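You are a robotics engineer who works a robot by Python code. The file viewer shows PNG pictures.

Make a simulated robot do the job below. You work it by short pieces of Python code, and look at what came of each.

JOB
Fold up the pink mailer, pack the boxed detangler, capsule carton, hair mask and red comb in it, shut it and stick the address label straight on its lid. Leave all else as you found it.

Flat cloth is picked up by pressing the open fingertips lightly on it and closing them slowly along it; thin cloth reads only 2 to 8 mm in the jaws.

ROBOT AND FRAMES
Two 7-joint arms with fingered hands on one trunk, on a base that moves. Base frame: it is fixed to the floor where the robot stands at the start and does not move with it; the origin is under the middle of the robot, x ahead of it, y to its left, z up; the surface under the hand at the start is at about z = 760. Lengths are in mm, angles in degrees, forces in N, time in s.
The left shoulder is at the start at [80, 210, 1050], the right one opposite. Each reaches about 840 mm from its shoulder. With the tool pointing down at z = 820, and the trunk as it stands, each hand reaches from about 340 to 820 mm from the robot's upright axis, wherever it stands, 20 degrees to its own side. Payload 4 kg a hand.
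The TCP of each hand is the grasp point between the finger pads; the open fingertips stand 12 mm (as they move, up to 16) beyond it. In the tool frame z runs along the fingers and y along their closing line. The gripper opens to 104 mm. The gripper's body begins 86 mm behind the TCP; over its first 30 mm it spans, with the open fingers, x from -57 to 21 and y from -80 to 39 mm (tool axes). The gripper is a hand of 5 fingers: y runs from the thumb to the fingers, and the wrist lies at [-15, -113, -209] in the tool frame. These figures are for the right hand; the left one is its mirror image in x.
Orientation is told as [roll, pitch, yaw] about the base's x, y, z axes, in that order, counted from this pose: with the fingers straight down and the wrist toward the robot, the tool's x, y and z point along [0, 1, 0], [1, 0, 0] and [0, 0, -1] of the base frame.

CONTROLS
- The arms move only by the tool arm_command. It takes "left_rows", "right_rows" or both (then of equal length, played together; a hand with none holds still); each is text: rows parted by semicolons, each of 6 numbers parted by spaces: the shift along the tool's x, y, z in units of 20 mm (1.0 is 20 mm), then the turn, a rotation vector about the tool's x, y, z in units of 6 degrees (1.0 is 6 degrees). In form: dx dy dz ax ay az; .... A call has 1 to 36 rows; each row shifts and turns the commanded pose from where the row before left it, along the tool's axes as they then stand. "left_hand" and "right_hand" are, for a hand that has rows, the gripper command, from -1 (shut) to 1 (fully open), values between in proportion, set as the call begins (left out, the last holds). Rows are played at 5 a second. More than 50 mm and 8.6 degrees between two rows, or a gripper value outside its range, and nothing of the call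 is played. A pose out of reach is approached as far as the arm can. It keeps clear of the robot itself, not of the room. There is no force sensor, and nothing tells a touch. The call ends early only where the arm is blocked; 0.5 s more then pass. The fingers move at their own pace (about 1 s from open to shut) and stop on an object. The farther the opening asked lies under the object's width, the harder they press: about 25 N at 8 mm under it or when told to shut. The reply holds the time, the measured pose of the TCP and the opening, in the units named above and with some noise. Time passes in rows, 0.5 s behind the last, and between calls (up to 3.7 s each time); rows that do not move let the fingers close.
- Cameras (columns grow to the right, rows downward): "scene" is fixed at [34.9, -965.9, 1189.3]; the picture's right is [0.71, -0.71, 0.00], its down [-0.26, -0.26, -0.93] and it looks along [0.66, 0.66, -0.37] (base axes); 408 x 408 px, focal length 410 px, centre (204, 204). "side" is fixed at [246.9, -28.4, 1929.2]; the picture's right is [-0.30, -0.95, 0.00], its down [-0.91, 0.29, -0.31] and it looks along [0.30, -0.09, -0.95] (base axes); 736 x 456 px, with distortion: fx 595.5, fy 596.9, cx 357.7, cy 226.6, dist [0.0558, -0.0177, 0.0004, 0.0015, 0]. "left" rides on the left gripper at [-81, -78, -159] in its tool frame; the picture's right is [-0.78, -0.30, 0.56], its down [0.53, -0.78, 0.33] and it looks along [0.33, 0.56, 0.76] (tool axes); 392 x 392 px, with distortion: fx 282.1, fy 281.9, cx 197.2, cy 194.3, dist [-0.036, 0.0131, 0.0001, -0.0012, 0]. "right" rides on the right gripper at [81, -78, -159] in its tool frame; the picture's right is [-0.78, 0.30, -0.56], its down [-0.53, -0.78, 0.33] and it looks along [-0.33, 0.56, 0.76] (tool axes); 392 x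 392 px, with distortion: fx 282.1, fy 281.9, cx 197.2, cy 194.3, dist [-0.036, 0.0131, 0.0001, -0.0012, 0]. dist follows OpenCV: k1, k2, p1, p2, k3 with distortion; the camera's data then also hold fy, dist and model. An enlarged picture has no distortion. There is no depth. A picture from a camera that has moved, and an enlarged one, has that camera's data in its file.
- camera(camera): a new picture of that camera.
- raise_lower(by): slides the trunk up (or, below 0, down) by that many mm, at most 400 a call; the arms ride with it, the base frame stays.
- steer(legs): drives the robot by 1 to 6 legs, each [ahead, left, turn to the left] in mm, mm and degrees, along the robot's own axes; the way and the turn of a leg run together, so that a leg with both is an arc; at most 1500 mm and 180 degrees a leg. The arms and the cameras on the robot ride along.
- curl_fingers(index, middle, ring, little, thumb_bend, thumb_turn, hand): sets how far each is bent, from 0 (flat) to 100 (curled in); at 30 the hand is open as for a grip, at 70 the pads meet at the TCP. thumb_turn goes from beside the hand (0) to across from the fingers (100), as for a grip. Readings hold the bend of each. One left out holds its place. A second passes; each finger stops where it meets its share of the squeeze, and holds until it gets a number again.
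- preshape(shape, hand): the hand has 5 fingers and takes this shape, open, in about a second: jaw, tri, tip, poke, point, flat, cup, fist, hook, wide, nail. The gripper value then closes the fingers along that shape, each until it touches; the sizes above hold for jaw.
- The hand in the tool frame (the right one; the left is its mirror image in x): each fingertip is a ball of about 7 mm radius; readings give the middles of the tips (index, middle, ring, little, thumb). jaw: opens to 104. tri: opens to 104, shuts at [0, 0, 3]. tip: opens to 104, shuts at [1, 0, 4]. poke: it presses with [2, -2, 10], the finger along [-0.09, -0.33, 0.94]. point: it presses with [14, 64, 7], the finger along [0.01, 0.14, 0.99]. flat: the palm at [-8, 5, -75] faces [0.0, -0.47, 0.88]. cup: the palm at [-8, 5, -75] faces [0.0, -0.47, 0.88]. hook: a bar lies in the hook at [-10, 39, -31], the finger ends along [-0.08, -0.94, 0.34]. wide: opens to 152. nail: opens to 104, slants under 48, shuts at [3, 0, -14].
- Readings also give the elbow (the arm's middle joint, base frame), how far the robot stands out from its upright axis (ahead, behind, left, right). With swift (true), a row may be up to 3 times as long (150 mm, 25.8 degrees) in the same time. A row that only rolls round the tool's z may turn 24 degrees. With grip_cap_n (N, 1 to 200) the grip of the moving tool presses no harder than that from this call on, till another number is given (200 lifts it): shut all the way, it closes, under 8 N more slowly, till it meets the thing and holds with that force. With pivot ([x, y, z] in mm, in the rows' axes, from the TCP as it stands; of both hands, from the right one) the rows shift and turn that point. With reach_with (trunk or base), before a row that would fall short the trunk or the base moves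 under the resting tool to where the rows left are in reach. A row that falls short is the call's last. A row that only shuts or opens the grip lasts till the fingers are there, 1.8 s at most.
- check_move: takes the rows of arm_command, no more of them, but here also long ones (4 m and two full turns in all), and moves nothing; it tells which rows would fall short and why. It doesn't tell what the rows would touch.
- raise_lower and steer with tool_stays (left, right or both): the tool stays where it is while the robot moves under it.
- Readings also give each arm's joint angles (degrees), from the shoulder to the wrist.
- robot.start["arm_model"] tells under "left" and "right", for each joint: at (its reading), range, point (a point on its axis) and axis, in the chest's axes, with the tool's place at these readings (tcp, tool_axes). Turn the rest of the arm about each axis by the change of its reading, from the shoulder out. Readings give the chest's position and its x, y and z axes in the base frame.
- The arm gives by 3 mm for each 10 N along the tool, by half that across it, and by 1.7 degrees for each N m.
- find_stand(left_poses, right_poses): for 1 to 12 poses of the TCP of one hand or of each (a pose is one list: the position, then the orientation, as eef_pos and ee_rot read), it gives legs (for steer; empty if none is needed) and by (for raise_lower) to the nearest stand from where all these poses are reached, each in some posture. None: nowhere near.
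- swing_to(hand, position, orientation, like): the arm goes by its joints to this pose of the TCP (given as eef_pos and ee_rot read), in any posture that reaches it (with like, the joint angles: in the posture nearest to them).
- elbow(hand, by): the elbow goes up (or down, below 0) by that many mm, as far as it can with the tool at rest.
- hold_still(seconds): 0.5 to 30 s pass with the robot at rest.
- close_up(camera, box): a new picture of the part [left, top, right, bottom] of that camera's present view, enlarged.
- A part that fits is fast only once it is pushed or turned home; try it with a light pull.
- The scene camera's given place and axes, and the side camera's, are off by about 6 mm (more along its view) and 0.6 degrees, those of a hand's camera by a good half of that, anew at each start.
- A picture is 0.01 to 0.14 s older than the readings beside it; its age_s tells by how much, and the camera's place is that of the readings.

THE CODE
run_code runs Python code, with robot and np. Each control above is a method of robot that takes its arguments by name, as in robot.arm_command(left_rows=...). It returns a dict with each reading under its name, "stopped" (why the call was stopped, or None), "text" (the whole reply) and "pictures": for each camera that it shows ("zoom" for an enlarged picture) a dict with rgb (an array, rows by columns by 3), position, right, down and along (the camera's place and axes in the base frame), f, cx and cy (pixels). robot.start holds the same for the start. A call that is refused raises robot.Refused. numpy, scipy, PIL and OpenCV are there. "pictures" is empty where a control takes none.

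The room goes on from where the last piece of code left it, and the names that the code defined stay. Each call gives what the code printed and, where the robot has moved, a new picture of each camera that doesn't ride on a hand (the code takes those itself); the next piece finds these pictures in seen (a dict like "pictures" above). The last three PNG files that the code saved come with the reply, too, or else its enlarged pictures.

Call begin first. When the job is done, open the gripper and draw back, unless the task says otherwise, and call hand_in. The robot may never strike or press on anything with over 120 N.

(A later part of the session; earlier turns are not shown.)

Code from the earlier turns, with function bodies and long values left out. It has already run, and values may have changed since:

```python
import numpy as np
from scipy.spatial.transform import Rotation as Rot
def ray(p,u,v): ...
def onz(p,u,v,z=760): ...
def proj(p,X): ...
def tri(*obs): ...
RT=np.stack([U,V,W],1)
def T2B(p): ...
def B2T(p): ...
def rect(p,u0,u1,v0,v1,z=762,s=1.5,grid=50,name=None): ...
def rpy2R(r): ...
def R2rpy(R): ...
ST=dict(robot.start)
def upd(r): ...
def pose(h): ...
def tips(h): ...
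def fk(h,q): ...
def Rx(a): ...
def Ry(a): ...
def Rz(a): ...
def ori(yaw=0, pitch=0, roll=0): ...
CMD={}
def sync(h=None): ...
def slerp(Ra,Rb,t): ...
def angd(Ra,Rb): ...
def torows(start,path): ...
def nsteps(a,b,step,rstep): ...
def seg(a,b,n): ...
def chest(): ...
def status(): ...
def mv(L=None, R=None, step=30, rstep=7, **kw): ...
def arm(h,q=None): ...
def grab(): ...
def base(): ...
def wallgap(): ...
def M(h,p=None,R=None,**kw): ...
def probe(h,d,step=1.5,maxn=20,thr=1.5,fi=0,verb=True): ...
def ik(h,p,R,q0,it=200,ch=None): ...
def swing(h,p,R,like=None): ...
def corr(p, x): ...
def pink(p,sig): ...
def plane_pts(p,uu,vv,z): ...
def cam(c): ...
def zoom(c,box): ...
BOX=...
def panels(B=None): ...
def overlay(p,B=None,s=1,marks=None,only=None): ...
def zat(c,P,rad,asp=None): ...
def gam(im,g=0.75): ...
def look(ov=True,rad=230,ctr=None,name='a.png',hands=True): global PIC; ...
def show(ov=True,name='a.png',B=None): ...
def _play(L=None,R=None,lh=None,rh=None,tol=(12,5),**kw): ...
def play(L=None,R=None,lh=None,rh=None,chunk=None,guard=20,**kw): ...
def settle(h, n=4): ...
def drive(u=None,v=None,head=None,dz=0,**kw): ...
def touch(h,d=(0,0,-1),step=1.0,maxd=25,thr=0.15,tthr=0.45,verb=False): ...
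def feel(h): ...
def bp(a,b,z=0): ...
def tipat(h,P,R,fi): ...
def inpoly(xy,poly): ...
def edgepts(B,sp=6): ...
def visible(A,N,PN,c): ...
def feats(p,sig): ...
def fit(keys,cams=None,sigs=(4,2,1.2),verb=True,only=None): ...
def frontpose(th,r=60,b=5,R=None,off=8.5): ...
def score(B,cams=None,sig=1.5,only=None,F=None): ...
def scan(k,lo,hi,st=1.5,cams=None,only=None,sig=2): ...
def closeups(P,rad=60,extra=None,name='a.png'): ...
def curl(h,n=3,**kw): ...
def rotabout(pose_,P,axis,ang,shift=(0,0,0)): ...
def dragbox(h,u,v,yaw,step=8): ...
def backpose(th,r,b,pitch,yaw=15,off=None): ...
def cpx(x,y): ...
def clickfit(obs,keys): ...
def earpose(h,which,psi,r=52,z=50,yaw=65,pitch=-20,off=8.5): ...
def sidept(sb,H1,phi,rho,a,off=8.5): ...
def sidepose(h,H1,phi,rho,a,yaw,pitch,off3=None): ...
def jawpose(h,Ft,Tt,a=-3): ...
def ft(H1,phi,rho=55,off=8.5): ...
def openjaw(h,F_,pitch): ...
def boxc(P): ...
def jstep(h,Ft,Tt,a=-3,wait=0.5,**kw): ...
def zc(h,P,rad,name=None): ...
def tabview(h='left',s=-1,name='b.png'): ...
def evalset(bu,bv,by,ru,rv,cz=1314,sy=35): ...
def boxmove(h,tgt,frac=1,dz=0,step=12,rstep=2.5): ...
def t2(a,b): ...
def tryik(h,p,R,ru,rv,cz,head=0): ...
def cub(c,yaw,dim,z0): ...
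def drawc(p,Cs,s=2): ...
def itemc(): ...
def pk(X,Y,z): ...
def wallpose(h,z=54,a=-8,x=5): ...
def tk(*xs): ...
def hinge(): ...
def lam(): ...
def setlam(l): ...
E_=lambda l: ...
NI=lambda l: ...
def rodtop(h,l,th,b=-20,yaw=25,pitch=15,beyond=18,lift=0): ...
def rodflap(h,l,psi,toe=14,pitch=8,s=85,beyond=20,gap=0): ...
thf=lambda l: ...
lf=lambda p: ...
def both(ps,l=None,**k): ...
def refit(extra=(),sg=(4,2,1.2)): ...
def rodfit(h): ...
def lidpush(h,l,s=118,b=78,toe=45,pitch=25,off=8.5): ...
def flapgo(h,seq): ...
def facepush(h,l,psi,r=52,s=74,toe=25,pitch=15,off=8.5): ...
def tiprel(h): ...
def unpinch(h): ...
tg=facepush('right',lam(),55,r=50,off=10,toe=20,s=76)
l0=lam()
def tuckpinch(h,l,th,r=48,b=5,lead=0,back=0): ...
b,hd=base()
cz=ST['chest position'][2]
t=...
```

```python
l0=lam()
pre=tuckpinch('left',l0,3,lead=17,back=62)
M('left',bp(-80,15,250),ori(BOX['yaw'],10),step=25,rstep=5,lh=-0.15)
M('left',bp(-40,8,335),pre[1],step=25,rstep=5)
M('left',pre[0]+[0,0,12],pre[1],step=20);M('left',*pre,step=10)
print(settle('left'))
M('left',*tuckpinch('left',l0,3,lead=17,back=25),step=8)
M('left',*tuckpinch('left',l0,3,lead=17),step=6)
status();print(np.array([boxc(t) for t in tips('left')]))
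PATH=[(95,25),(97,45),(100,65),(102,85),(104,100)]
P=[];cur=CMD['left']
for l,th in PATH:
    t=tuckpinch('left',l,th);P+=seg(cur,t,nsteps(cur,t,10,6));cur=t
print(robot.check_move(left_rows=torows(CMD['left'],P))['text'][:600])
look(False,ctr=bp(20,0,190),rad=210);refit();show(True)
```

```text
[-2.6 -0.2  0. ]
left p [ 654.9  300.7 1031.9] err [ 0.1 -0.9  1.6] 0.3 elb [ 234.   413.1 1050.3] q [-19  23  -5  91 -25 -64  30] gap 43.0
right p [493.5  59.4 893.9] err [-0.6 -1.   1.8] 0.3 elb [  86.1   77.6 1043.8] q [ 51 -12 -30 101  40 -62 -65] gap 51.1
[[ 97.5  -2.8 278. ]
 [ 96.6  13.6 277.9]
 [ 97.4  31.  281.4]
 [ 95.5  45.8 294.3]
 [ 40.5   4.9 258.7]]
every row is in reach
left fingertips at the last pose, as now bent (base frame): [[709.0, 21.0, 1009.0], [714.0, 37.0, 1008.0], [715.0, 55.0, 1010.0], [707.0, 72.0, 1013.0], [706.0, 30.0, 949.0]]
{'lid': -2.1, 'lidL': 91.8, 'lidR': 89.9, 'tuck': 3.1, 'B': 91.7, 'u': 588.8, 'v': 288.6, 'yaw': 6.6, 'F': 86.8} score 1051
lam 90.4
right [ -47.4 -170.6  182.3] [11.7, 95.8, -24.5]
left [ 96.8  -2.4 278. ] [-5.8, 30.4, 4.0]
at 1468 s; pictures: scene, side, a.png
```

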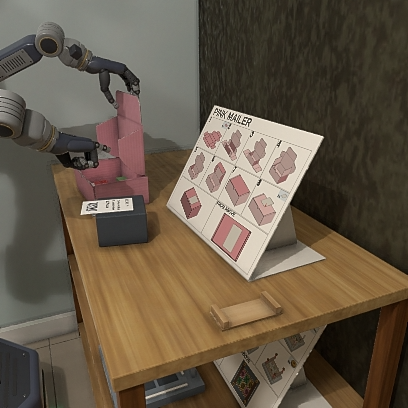

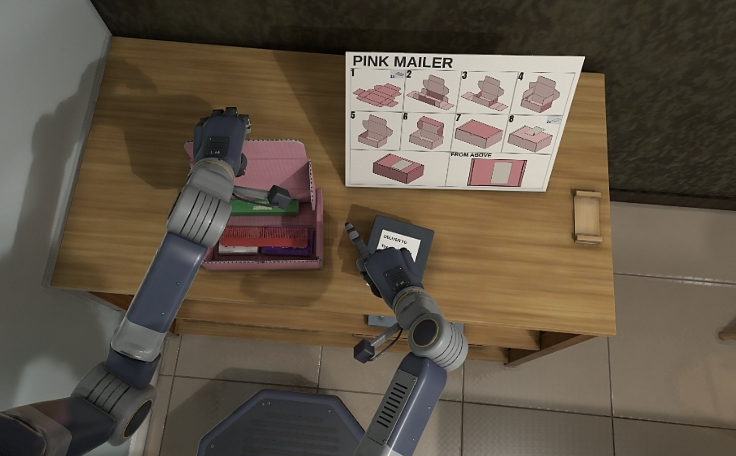

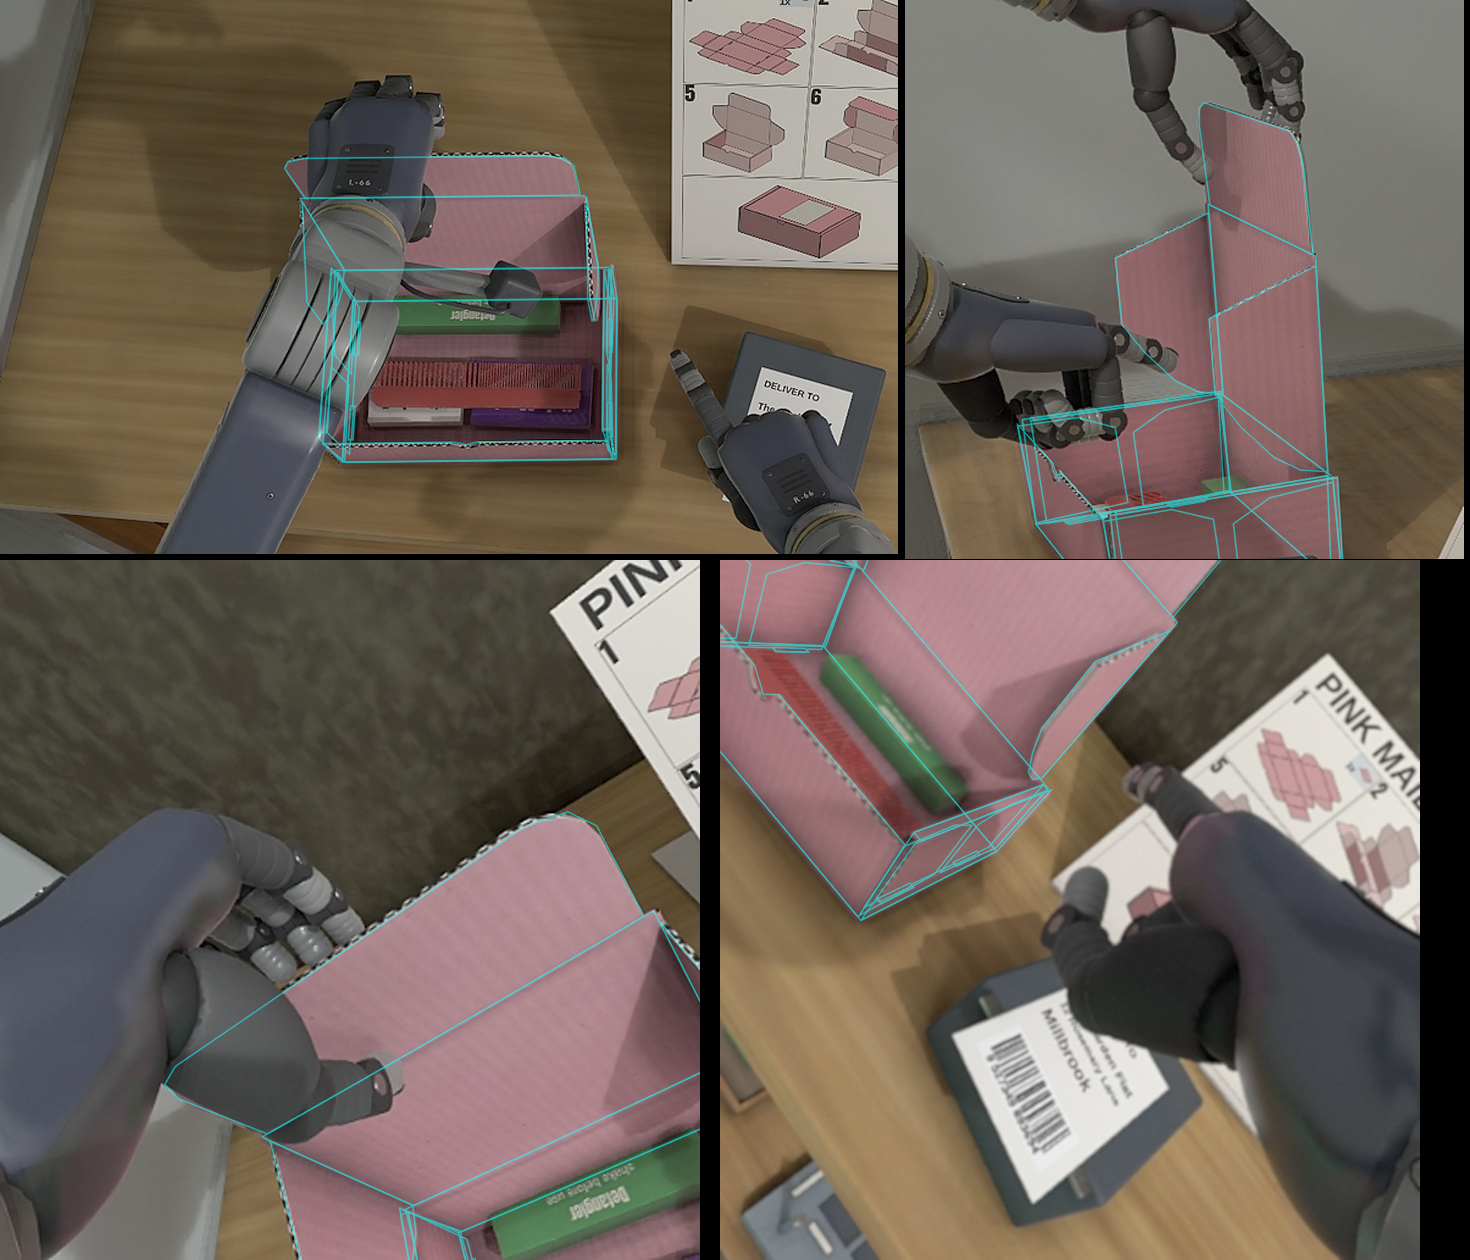

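```python
M('left',CMD['left'][0]+[0,0,-1.5],lh=-0.7)
M('left',CMD['left'][0]+[0,0,-0.5],lh=-1,grip_cap_n=200);upd(robot.hold_still(seconds=1.2))
M('left',CMD['left'][0]+[0,0,-0.3],lh=-1,grip_cap_n=200);upd(robot.hold_still(seconds=0.6))
print(ST['left_finger_gap'],feel('left'))
BOX['tuck']=18;setlam(94)
look(False,ctr=bp(20,0,190),rad=210);refit();show(True)
def pinchrel(h):
    p,R=pose(h);t=boxc(p+R@[0,0,3.5]);l=lam();e=l-BOX['tuck'];d=t[[0,2]]-hinge()-139*E_(l)
    z=Rz(-BOX['yaw'])@R[:,2]
    return dict(r=round(d@E_(e),1),n=round(d@NI(e),1),b=round(t[1],1),lead=round(np.degrees(np.arctan2(z[0],-z[2]))-(90-e),1))
print(pinchrel('left'))
```

```text
0.1 left dp [-0.3 -0.4  2. ] drot [-0.31, 0.16, 0.13]
{'lid': 0.7, 'lidL': 90.2, 'lidR': 89.8, 'tuck': 3.4, 'B': 91.9, 'u': 594.7, 'v': 285.7, 'yaw': 11.4, 'F': 86.4} score 1076
lam 87.4
right [ -66.9 -162.   182.3] [11.7, 95.8, -24.5]
left [ 65.5  -1.9 267.1] [-4.8, 3.2, 3.9]
{'r': np.float64(47.6), 'n': np.float64(-4.4), 'b': np.float64(3.2), 'lead': np.float64(13.4)}
at 1473 s; pictures: scene, side, a.png
```

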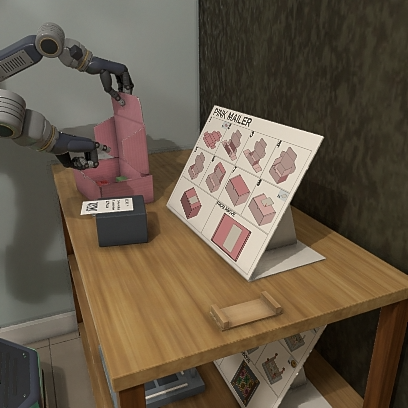

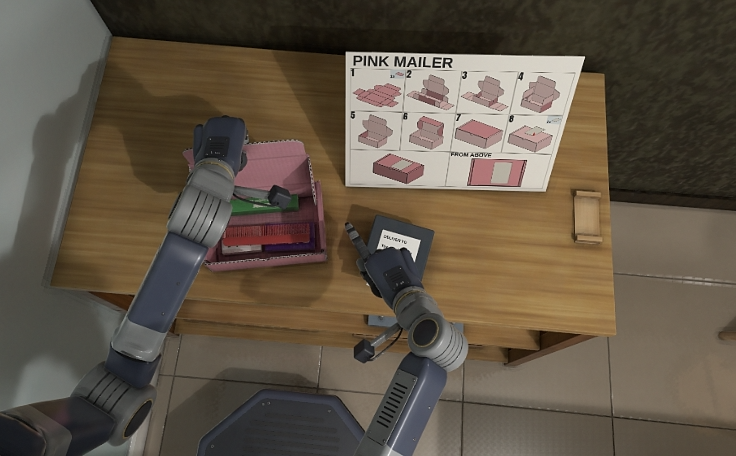

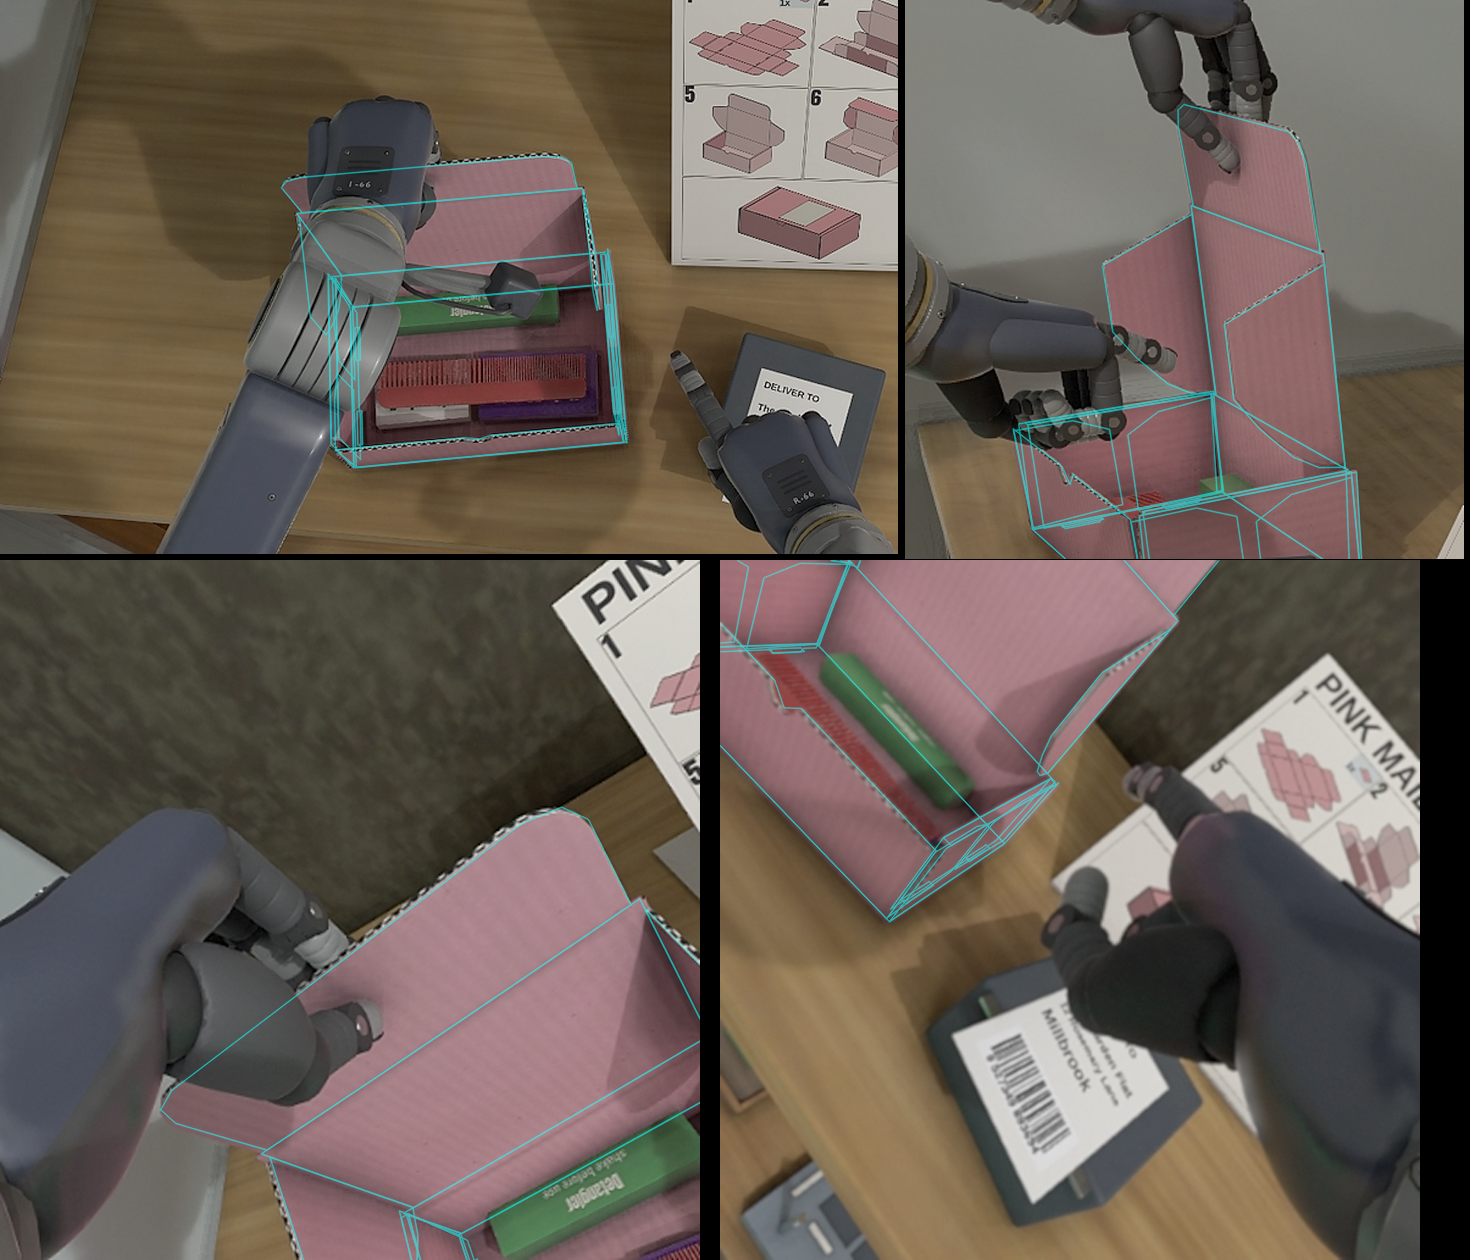

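```python
OFFP=np.array([0,-4.5,3.5])
def tuckroll(h,l,th,lead,r=None,step=4,rstep=3):
    pr=pinchrel(h);r=r or pr['r']
    p,R=CMD[h];z=Rz(-BOX['yaw'])@R[:,2];pit=np.degrees(np.arctan2(z[0],-z[2]))
    err=pose(h)[0]-p
    q=hinge()+139*E_(l)+r*E_(l-th);R2=Rot.from_rotvec(-(Rz(BOX['yaw'])@[0,1,0])*np.radians(90-(l-th)+lead-pit)).as_matrix()@R
    return (bp(q[0],pr['b'],q[1]-1.5)-R2@OFFP,R2)
T=[tuckroll('left',l,th,ld,r=47.6) for l,th,ld in [(89,12,14),(91,22,12),(93,33,10),(95,45,8)]]
for t in T:
    M('left',*t,step=3,rstep=3);print(feel('left'),ST['left_finger_gap'])
BOX['tuck']=45;setlam(95)
look(False,ctr=bp(20,0,170),rad=210);refit();show(True);print(pinchrel('left'))
```

```text
left dp [-1.2 -0.1  1.1] drot [-0.26, 0.07, -0.01] 0.1
left dp [-0.  -0.5  0.3] drot [0.0, 0.24, -0.02] 0.1
left dp [-0.9 -0.9  1.2] drot [-0.16, 0.37, -0.03] 0.1
left dp [-2.8  0.7  0.3] drot [-0.35, 0.27, 0.01] 0.1
{'lid': 16.3, 'lidL': 87.1, 'lidR': 77.5, 'tuck': 70.1, 'B': 92.0, 'u': 646.0, 'v': 295.3, 'yaw': 11.6, 'F': 86.3} score 867
lam 71.7
right [-119.6 -160.7  182.3] [11.7, 95.8, -24.5]
left [  1.6  -0.4 258.7] [-4.8, 3.2, 3.9]
{'r': np.float64(27.6), 'n': np.float64(-44.4), 'b': np.float64(4.8), 'lead': np.float64(-40.8)}
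at 1477 s; pictures: scene, side, a.png
```

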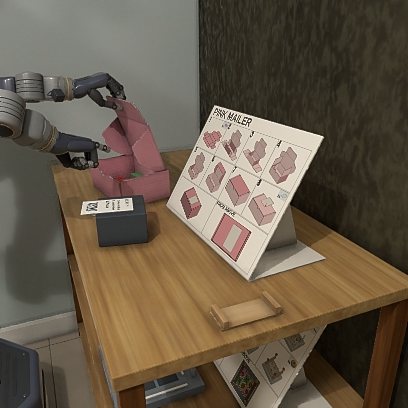

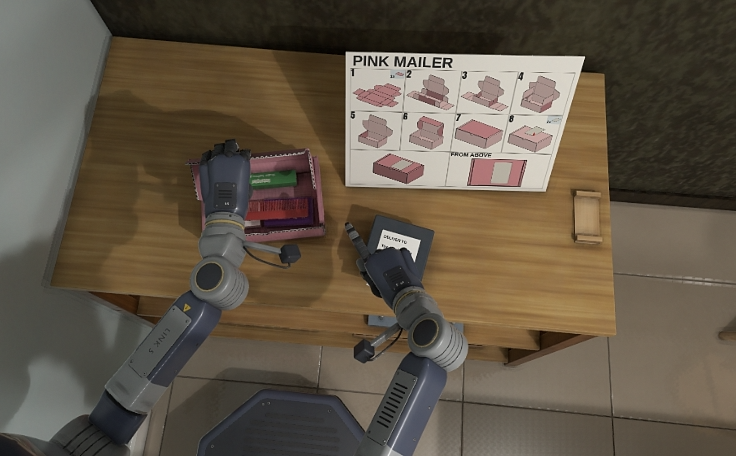

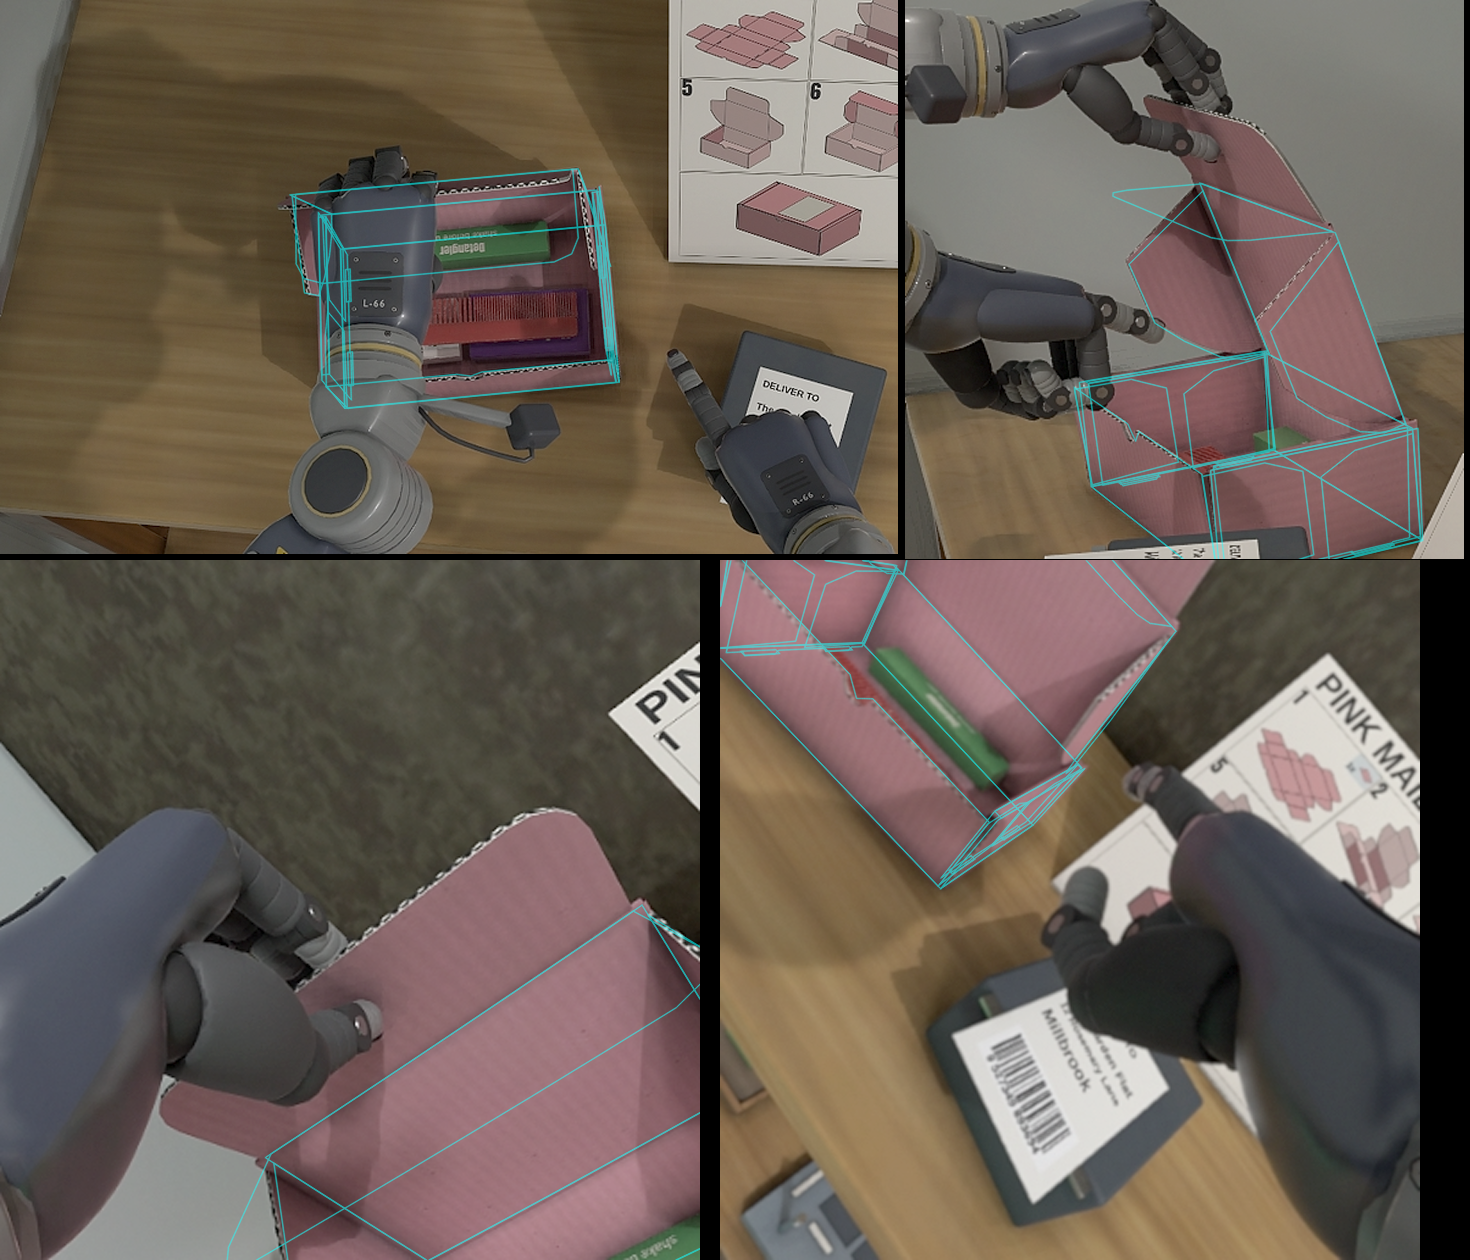

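```python
BOX['tuck']=14;BOX['lidL']=91;BOX['lidR']=90
fit(['u','v','yaw','z','pitch'],sigs=(2,1.2),only=['F','L','R','L3','R3','L2','R2','B'])
fit(['lid','tuck','lidL','lidR'],sigs=(3,2,1.2),only=['lid','tuck','lidL','lidR'])
fit(['u','z','pitch','lid','tuck','B'],sigs=(2,1.2));show(True);print(lam(),pinchrel('left'))
# crease line in the tool frame
Pn=panels(BOX)['tuck'];p,R=pose('left')
print([ (R.T@(x-p)).round(1) for x in Pn])
```

```text
{'u': 645.1, 'v': 294.6, 'yaw': 11.7, 'z': 764.0, 'pitch': 0.3} score 404
{'lid': 17.0, 'tuck': 12.2, 'lidL': 89.0, 'lidR': 87.0} score 415
{'u': 645.3, 'z': 763.9, 'pitch': 0.4, 'lid': 16.5, 'tuck': 12.3, 'B': 92.3} score 981
71.17141380927774 {'r': np.float64(51.4), 'n': np.float64(-3.0), 'b': np.float64(5.3), 'lead': np.float64(16.5)}
[array([-105.4,   -5.1,   52.7]), array([-105.5,   10.3,   -0.1]), array([-100.1,   13. ,  -11.8]), array([-87.2,  13. , -17. ]), array([ 75.7,  -5.1, -22.6]), array([ 88.6,  -7.9, -18.2]), array([ 94.1, -11.9,  -6.9]), array([ 94.2, -27.3,  45.9])]
at 1477 s; pictures: a.png
```

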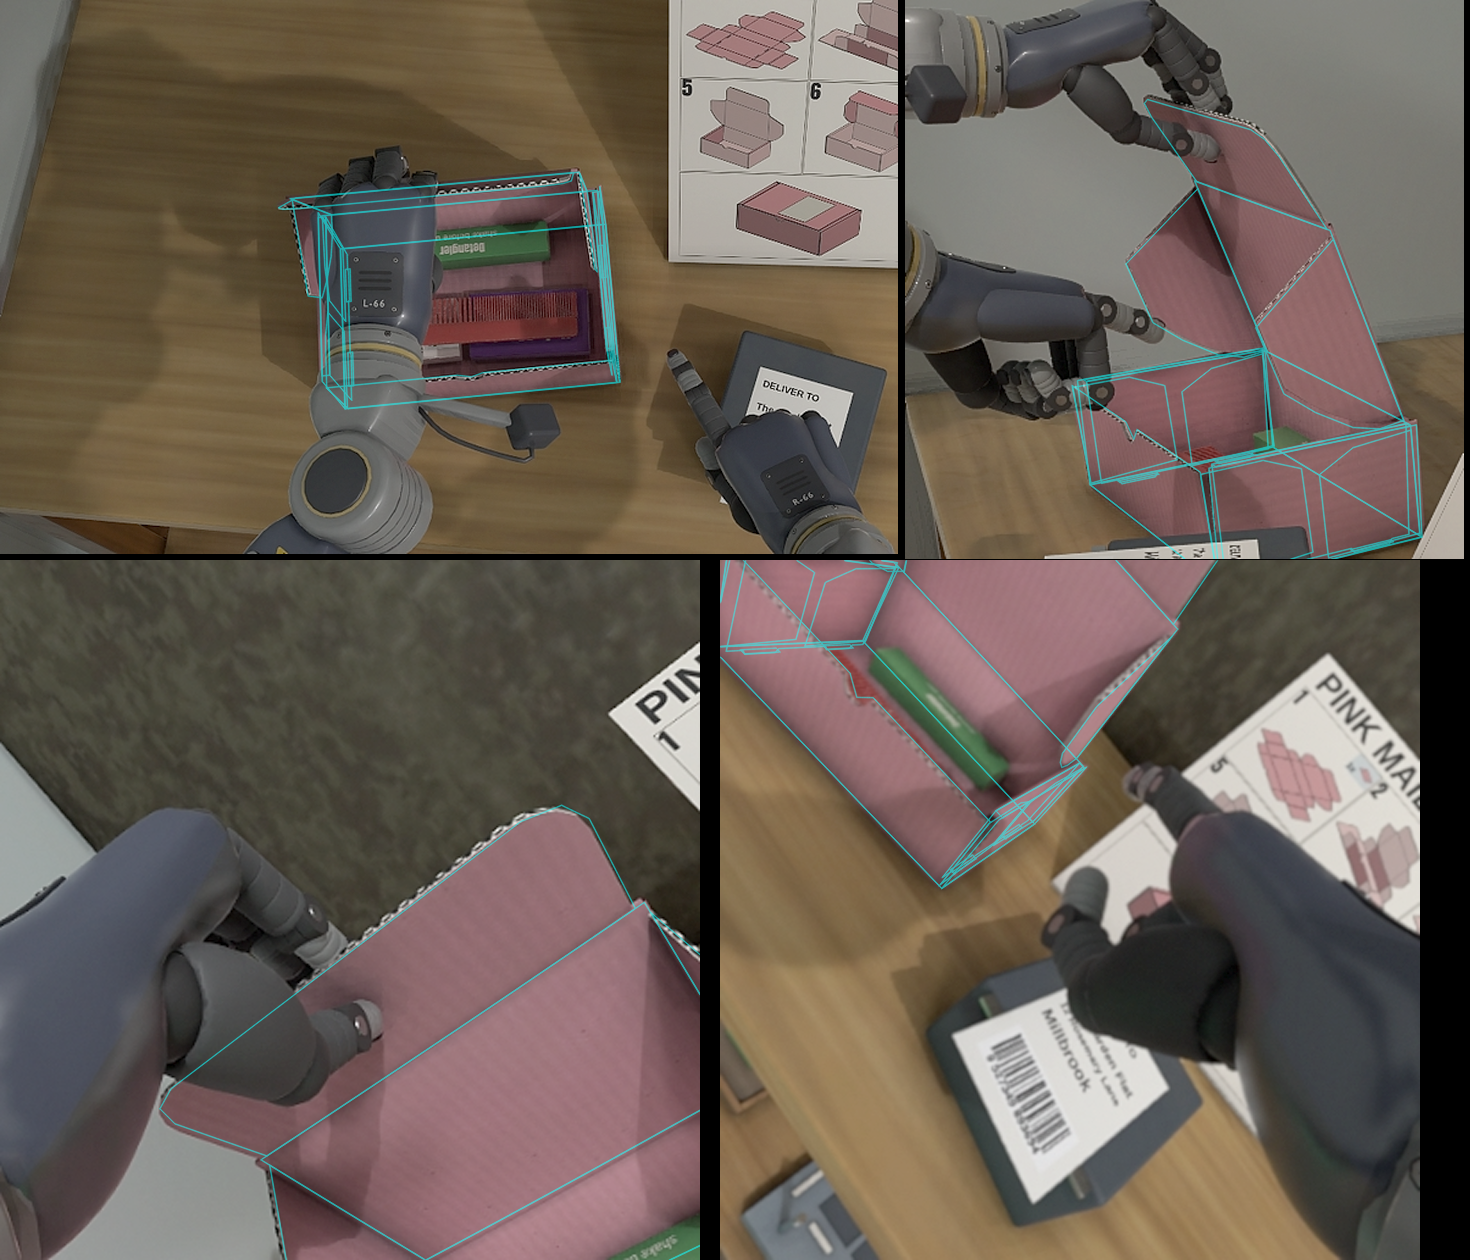

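```python
K=np.array([0,-16.8,49.1])
def kpose(h,l,pit,c):
    p,R=CMD[h];z=Rz(-BOX['yaw'])@R[:,2];p0=np.degrees(np.arctan2(z[0],-z[2]))
    R2=Rot.from_rotvec(-(Rz(BOX['yaw'])@[0,1,0])*np.radians(pit-p0)).as_matrix()@R
    q=hinge()+(139-c)*E_(l)
    return (bp(q[0],KB,q[1])-R2@K-KE,R2)
p,R=pose('left');kk=boxc(p+R@K);KB=kk[1];KE=np.array([-1.5,0,0.5])
print(kk,hinge()+139*E_(lam()),np.degrees(np.arctan2((Rz(-BOX['yaw'])@R[:,2])[0],-R[2,2])))
BOX['z']=761.6;BOX['pitch']=0
for l,pit,c in [(74,47,-0.5),(80,47,0.5),(86,47,1.5),(92,47,2),(98,48,2.5),(100,56,2.5)]:
    M('left',*kpose('left',l,pit,c),step=4,rstep=2.5);print(l,feel('left'))
setlam(100);BOX['tuck']=50
look(False,ctr=bp(20,0,160),rad=220);refit();show(True);print(pinchrel('left'))
```

```text
[ 22.9   5.6 213.8] [ 24.4 211.3] 47.66929511834894
74 left dp [-0.6 -0.5 -0.8] drot [0.09, 0.2, 0.1]
80 left dp [-1.2 -0.6  0.7] drot [0.09, 0.2, 0.1]
86 left dp [-1.9 -0.2  1.2] drot [-0.05, 0.2, -0.05]
92 left dp [ 0.7 -0.5 -0.2] drot [-0.19, 0.39, 0.01]
98 left dp [-1.4  0.1 -0.2] drot [-0.23, 0.58, -0.05]
100 left dp [-1.4 -1.2 -0.2] drot [-0.23, 0.35, -0.07]
{'lid': 17.8, 'lidL': 76.4, 'lidR': 90.8, 'tuck': 41.2, 'B': 92.5, 'u': 718.9, 'v': 310.5, 'yaw': 11.2, 'F': 86.2} score 992
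lam 69.7
right [-193.  -162.5  182.3] [11.7, 95.8, -24.5]
left [ -9.2  -2.  254.9] [-4.8, 3.2, 3.9]
{'r': np.float64(48.4), 'n': np.float64(-22.3), 'b': np.float64(3.1), 'lead': np.float64(-5.8)}
at 1484 s; pictures: scene, side, a.png
```

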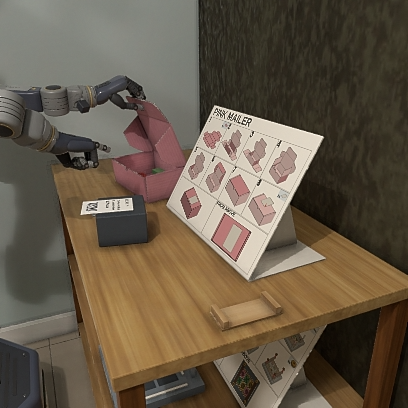

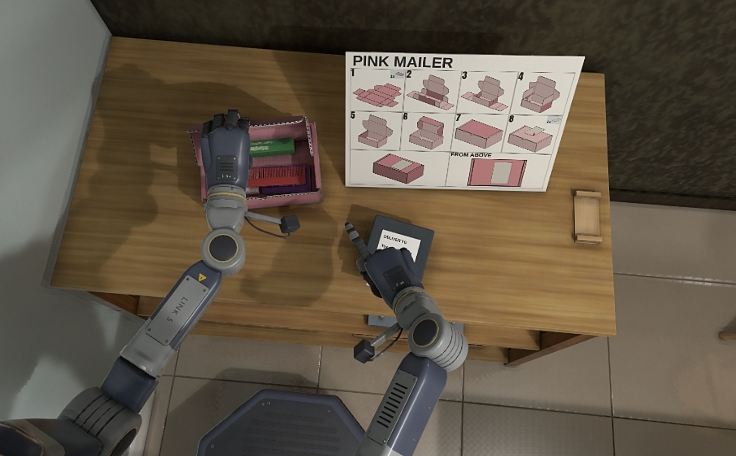

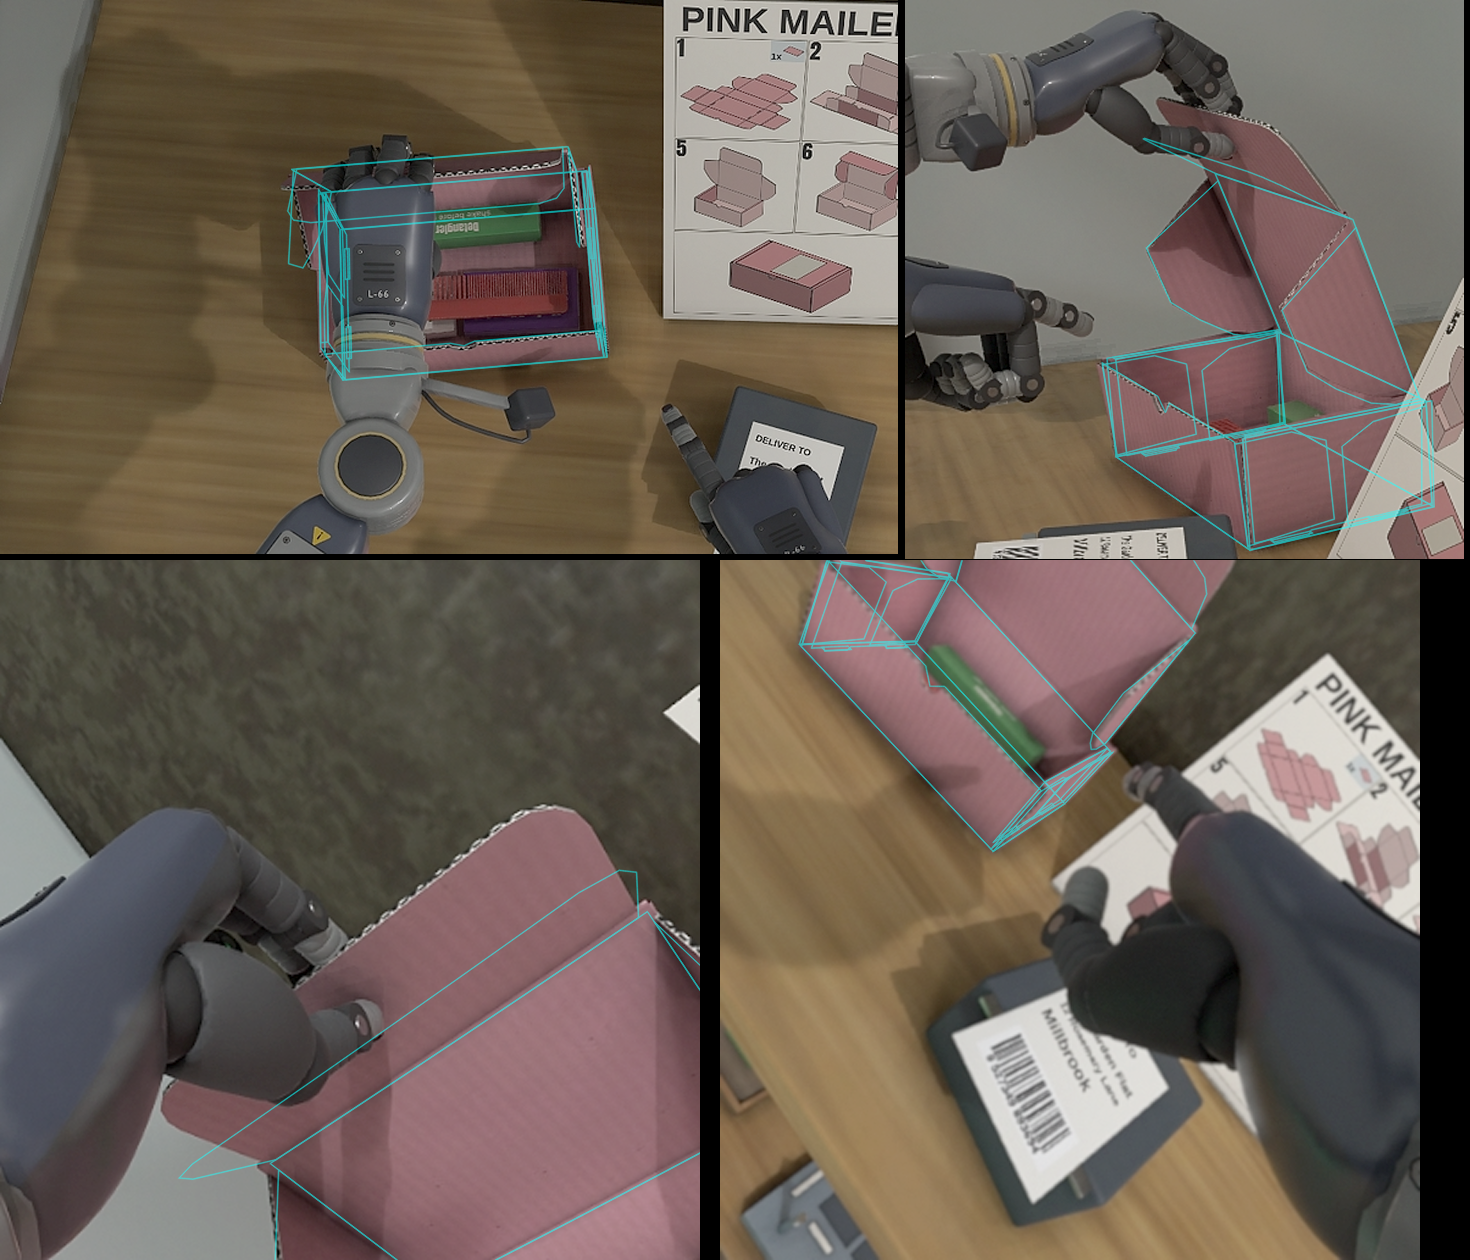

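```python
BOX['tuck']=20
p,R=CMD['left'];kp=p+R@K
n=22;P=[]
for i in range(1,n+1):
    f=i/n;P.append(rotabout(CMD['left'],kp,[0,0,1],-11*f,[-160*f,-28*f,-7*min(1,4*f)]))
play(L=P)
BOX['u']-=150;BOX['v']-=25;BOX['yaw']-=11;setlam(64);BOX['tuck']=14;BOX['lidL']=90
look(False,ctr=bp(20,0,140),rad=220);refit();show(True);print(pinchrel('left'),feel('left'))
```

```text
{'lid': 78.2, 'lidL': 104.5, 'lidR': 86.0, 'tuck': -6.6, 'B': 92.4, 'u': 703.6, 'v': 314.1, 'yaw': -2.6, 'F': 88.8} score 457
lam 9.4
right [-133.2 -206.4  182.4] [11.7, 95.8, -24.5]
left [-152.3  -38.   249.1] [-5.9, 3.3, 4.5]
{'r': np.float64(123.4), 'n': np.float64(-115.4), 'b': np.float64(-31.8), 'lead': np.float64(-18.0)} left dp [-0.7 -0.8  1.3] drot [0.04, -0.06, 0.04]
at 1490 s; pictures: scene, side, a.png
```

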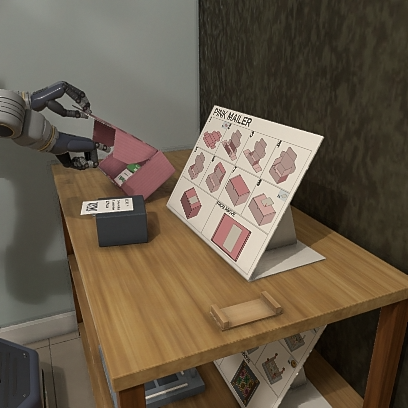

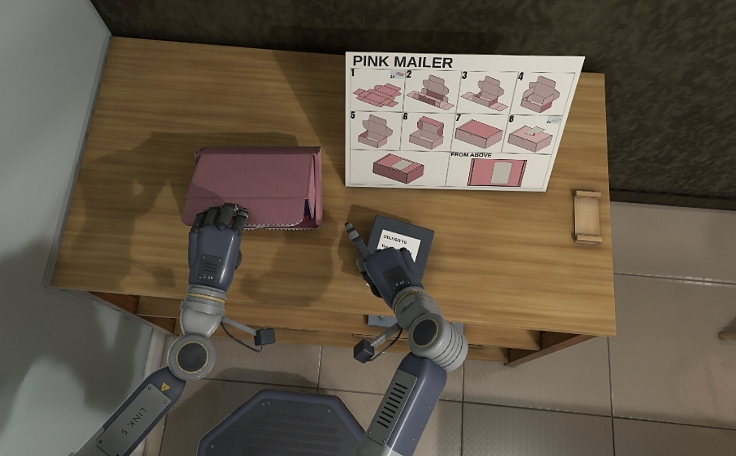

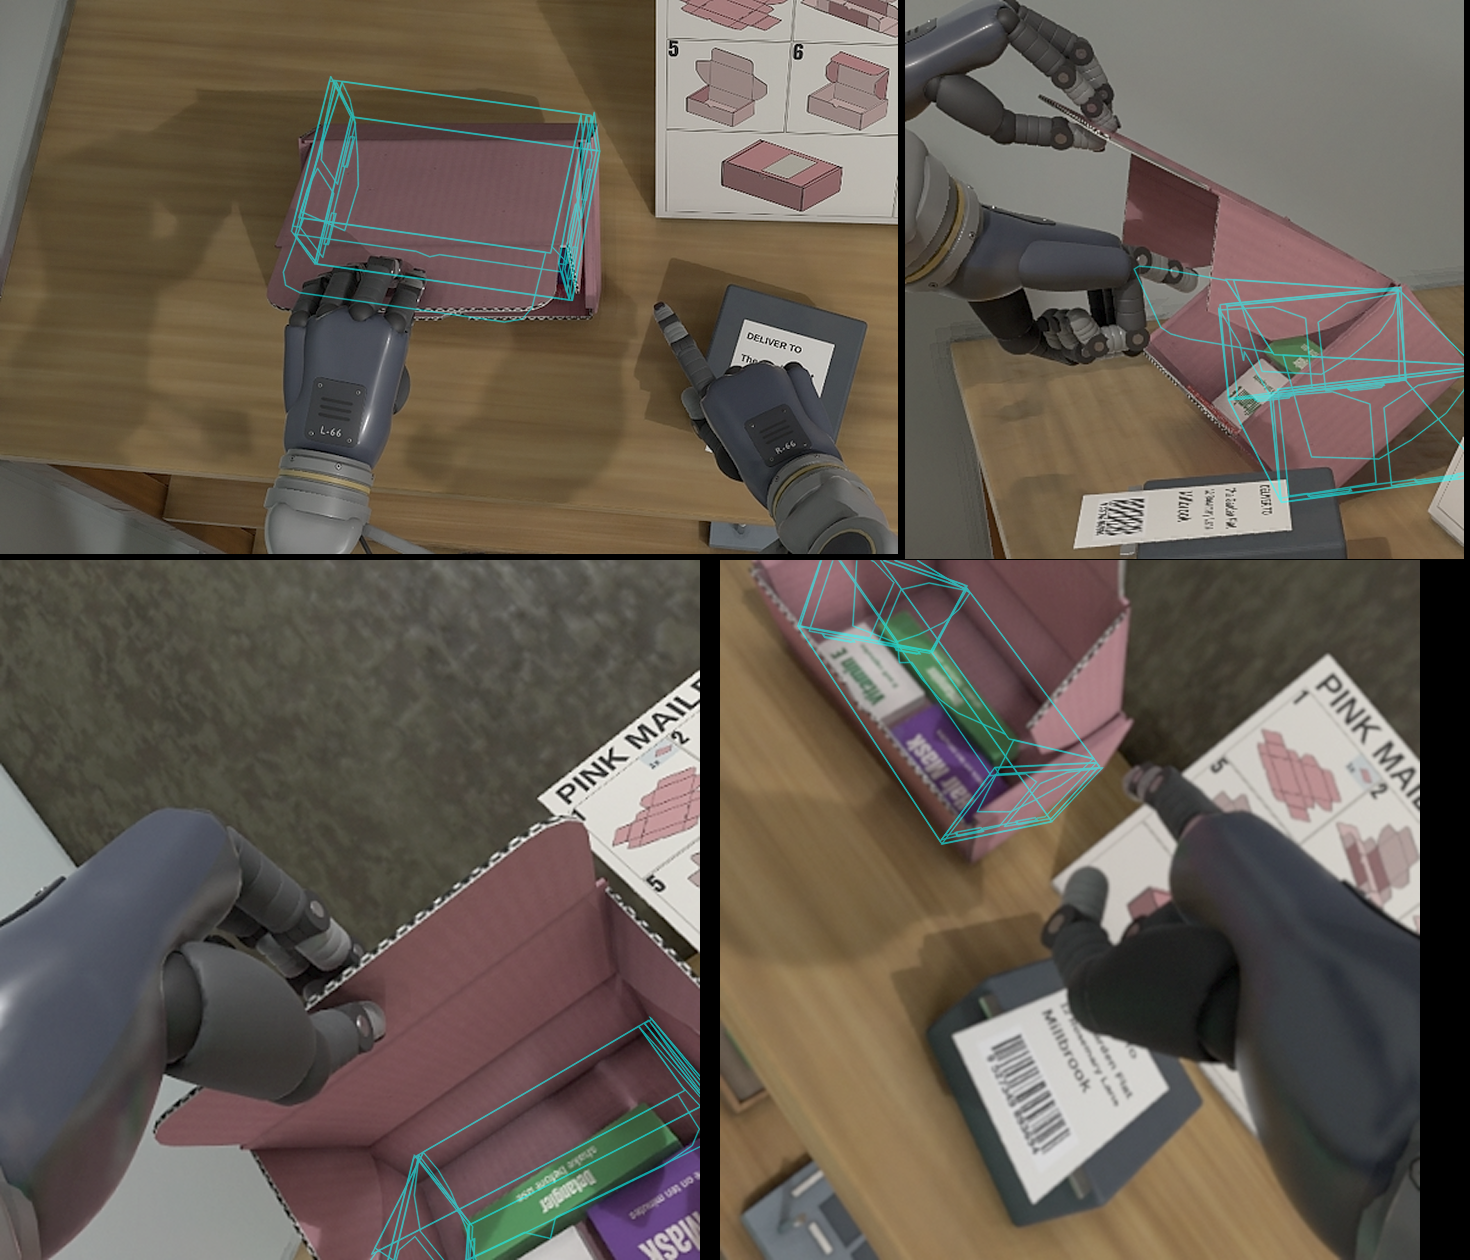

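```python
p,R=CMD['left'];kp=p+R@K
n=30;P=[]
for i in range(1,n+1):
    f=i/n;P.append(rotabout(CMD['left'],kp,[0,0,1],2*f,[85*f,8*f,0]))
play(L=P)
look(False,ctr=[680,300,860],rad=220);print(feel('left'))
```

```text
left dp [-1.6  0.1  0.5] drot [0.03, 0.24, -0.14]
at 1498 s; pictures: scene, side, a.png
```

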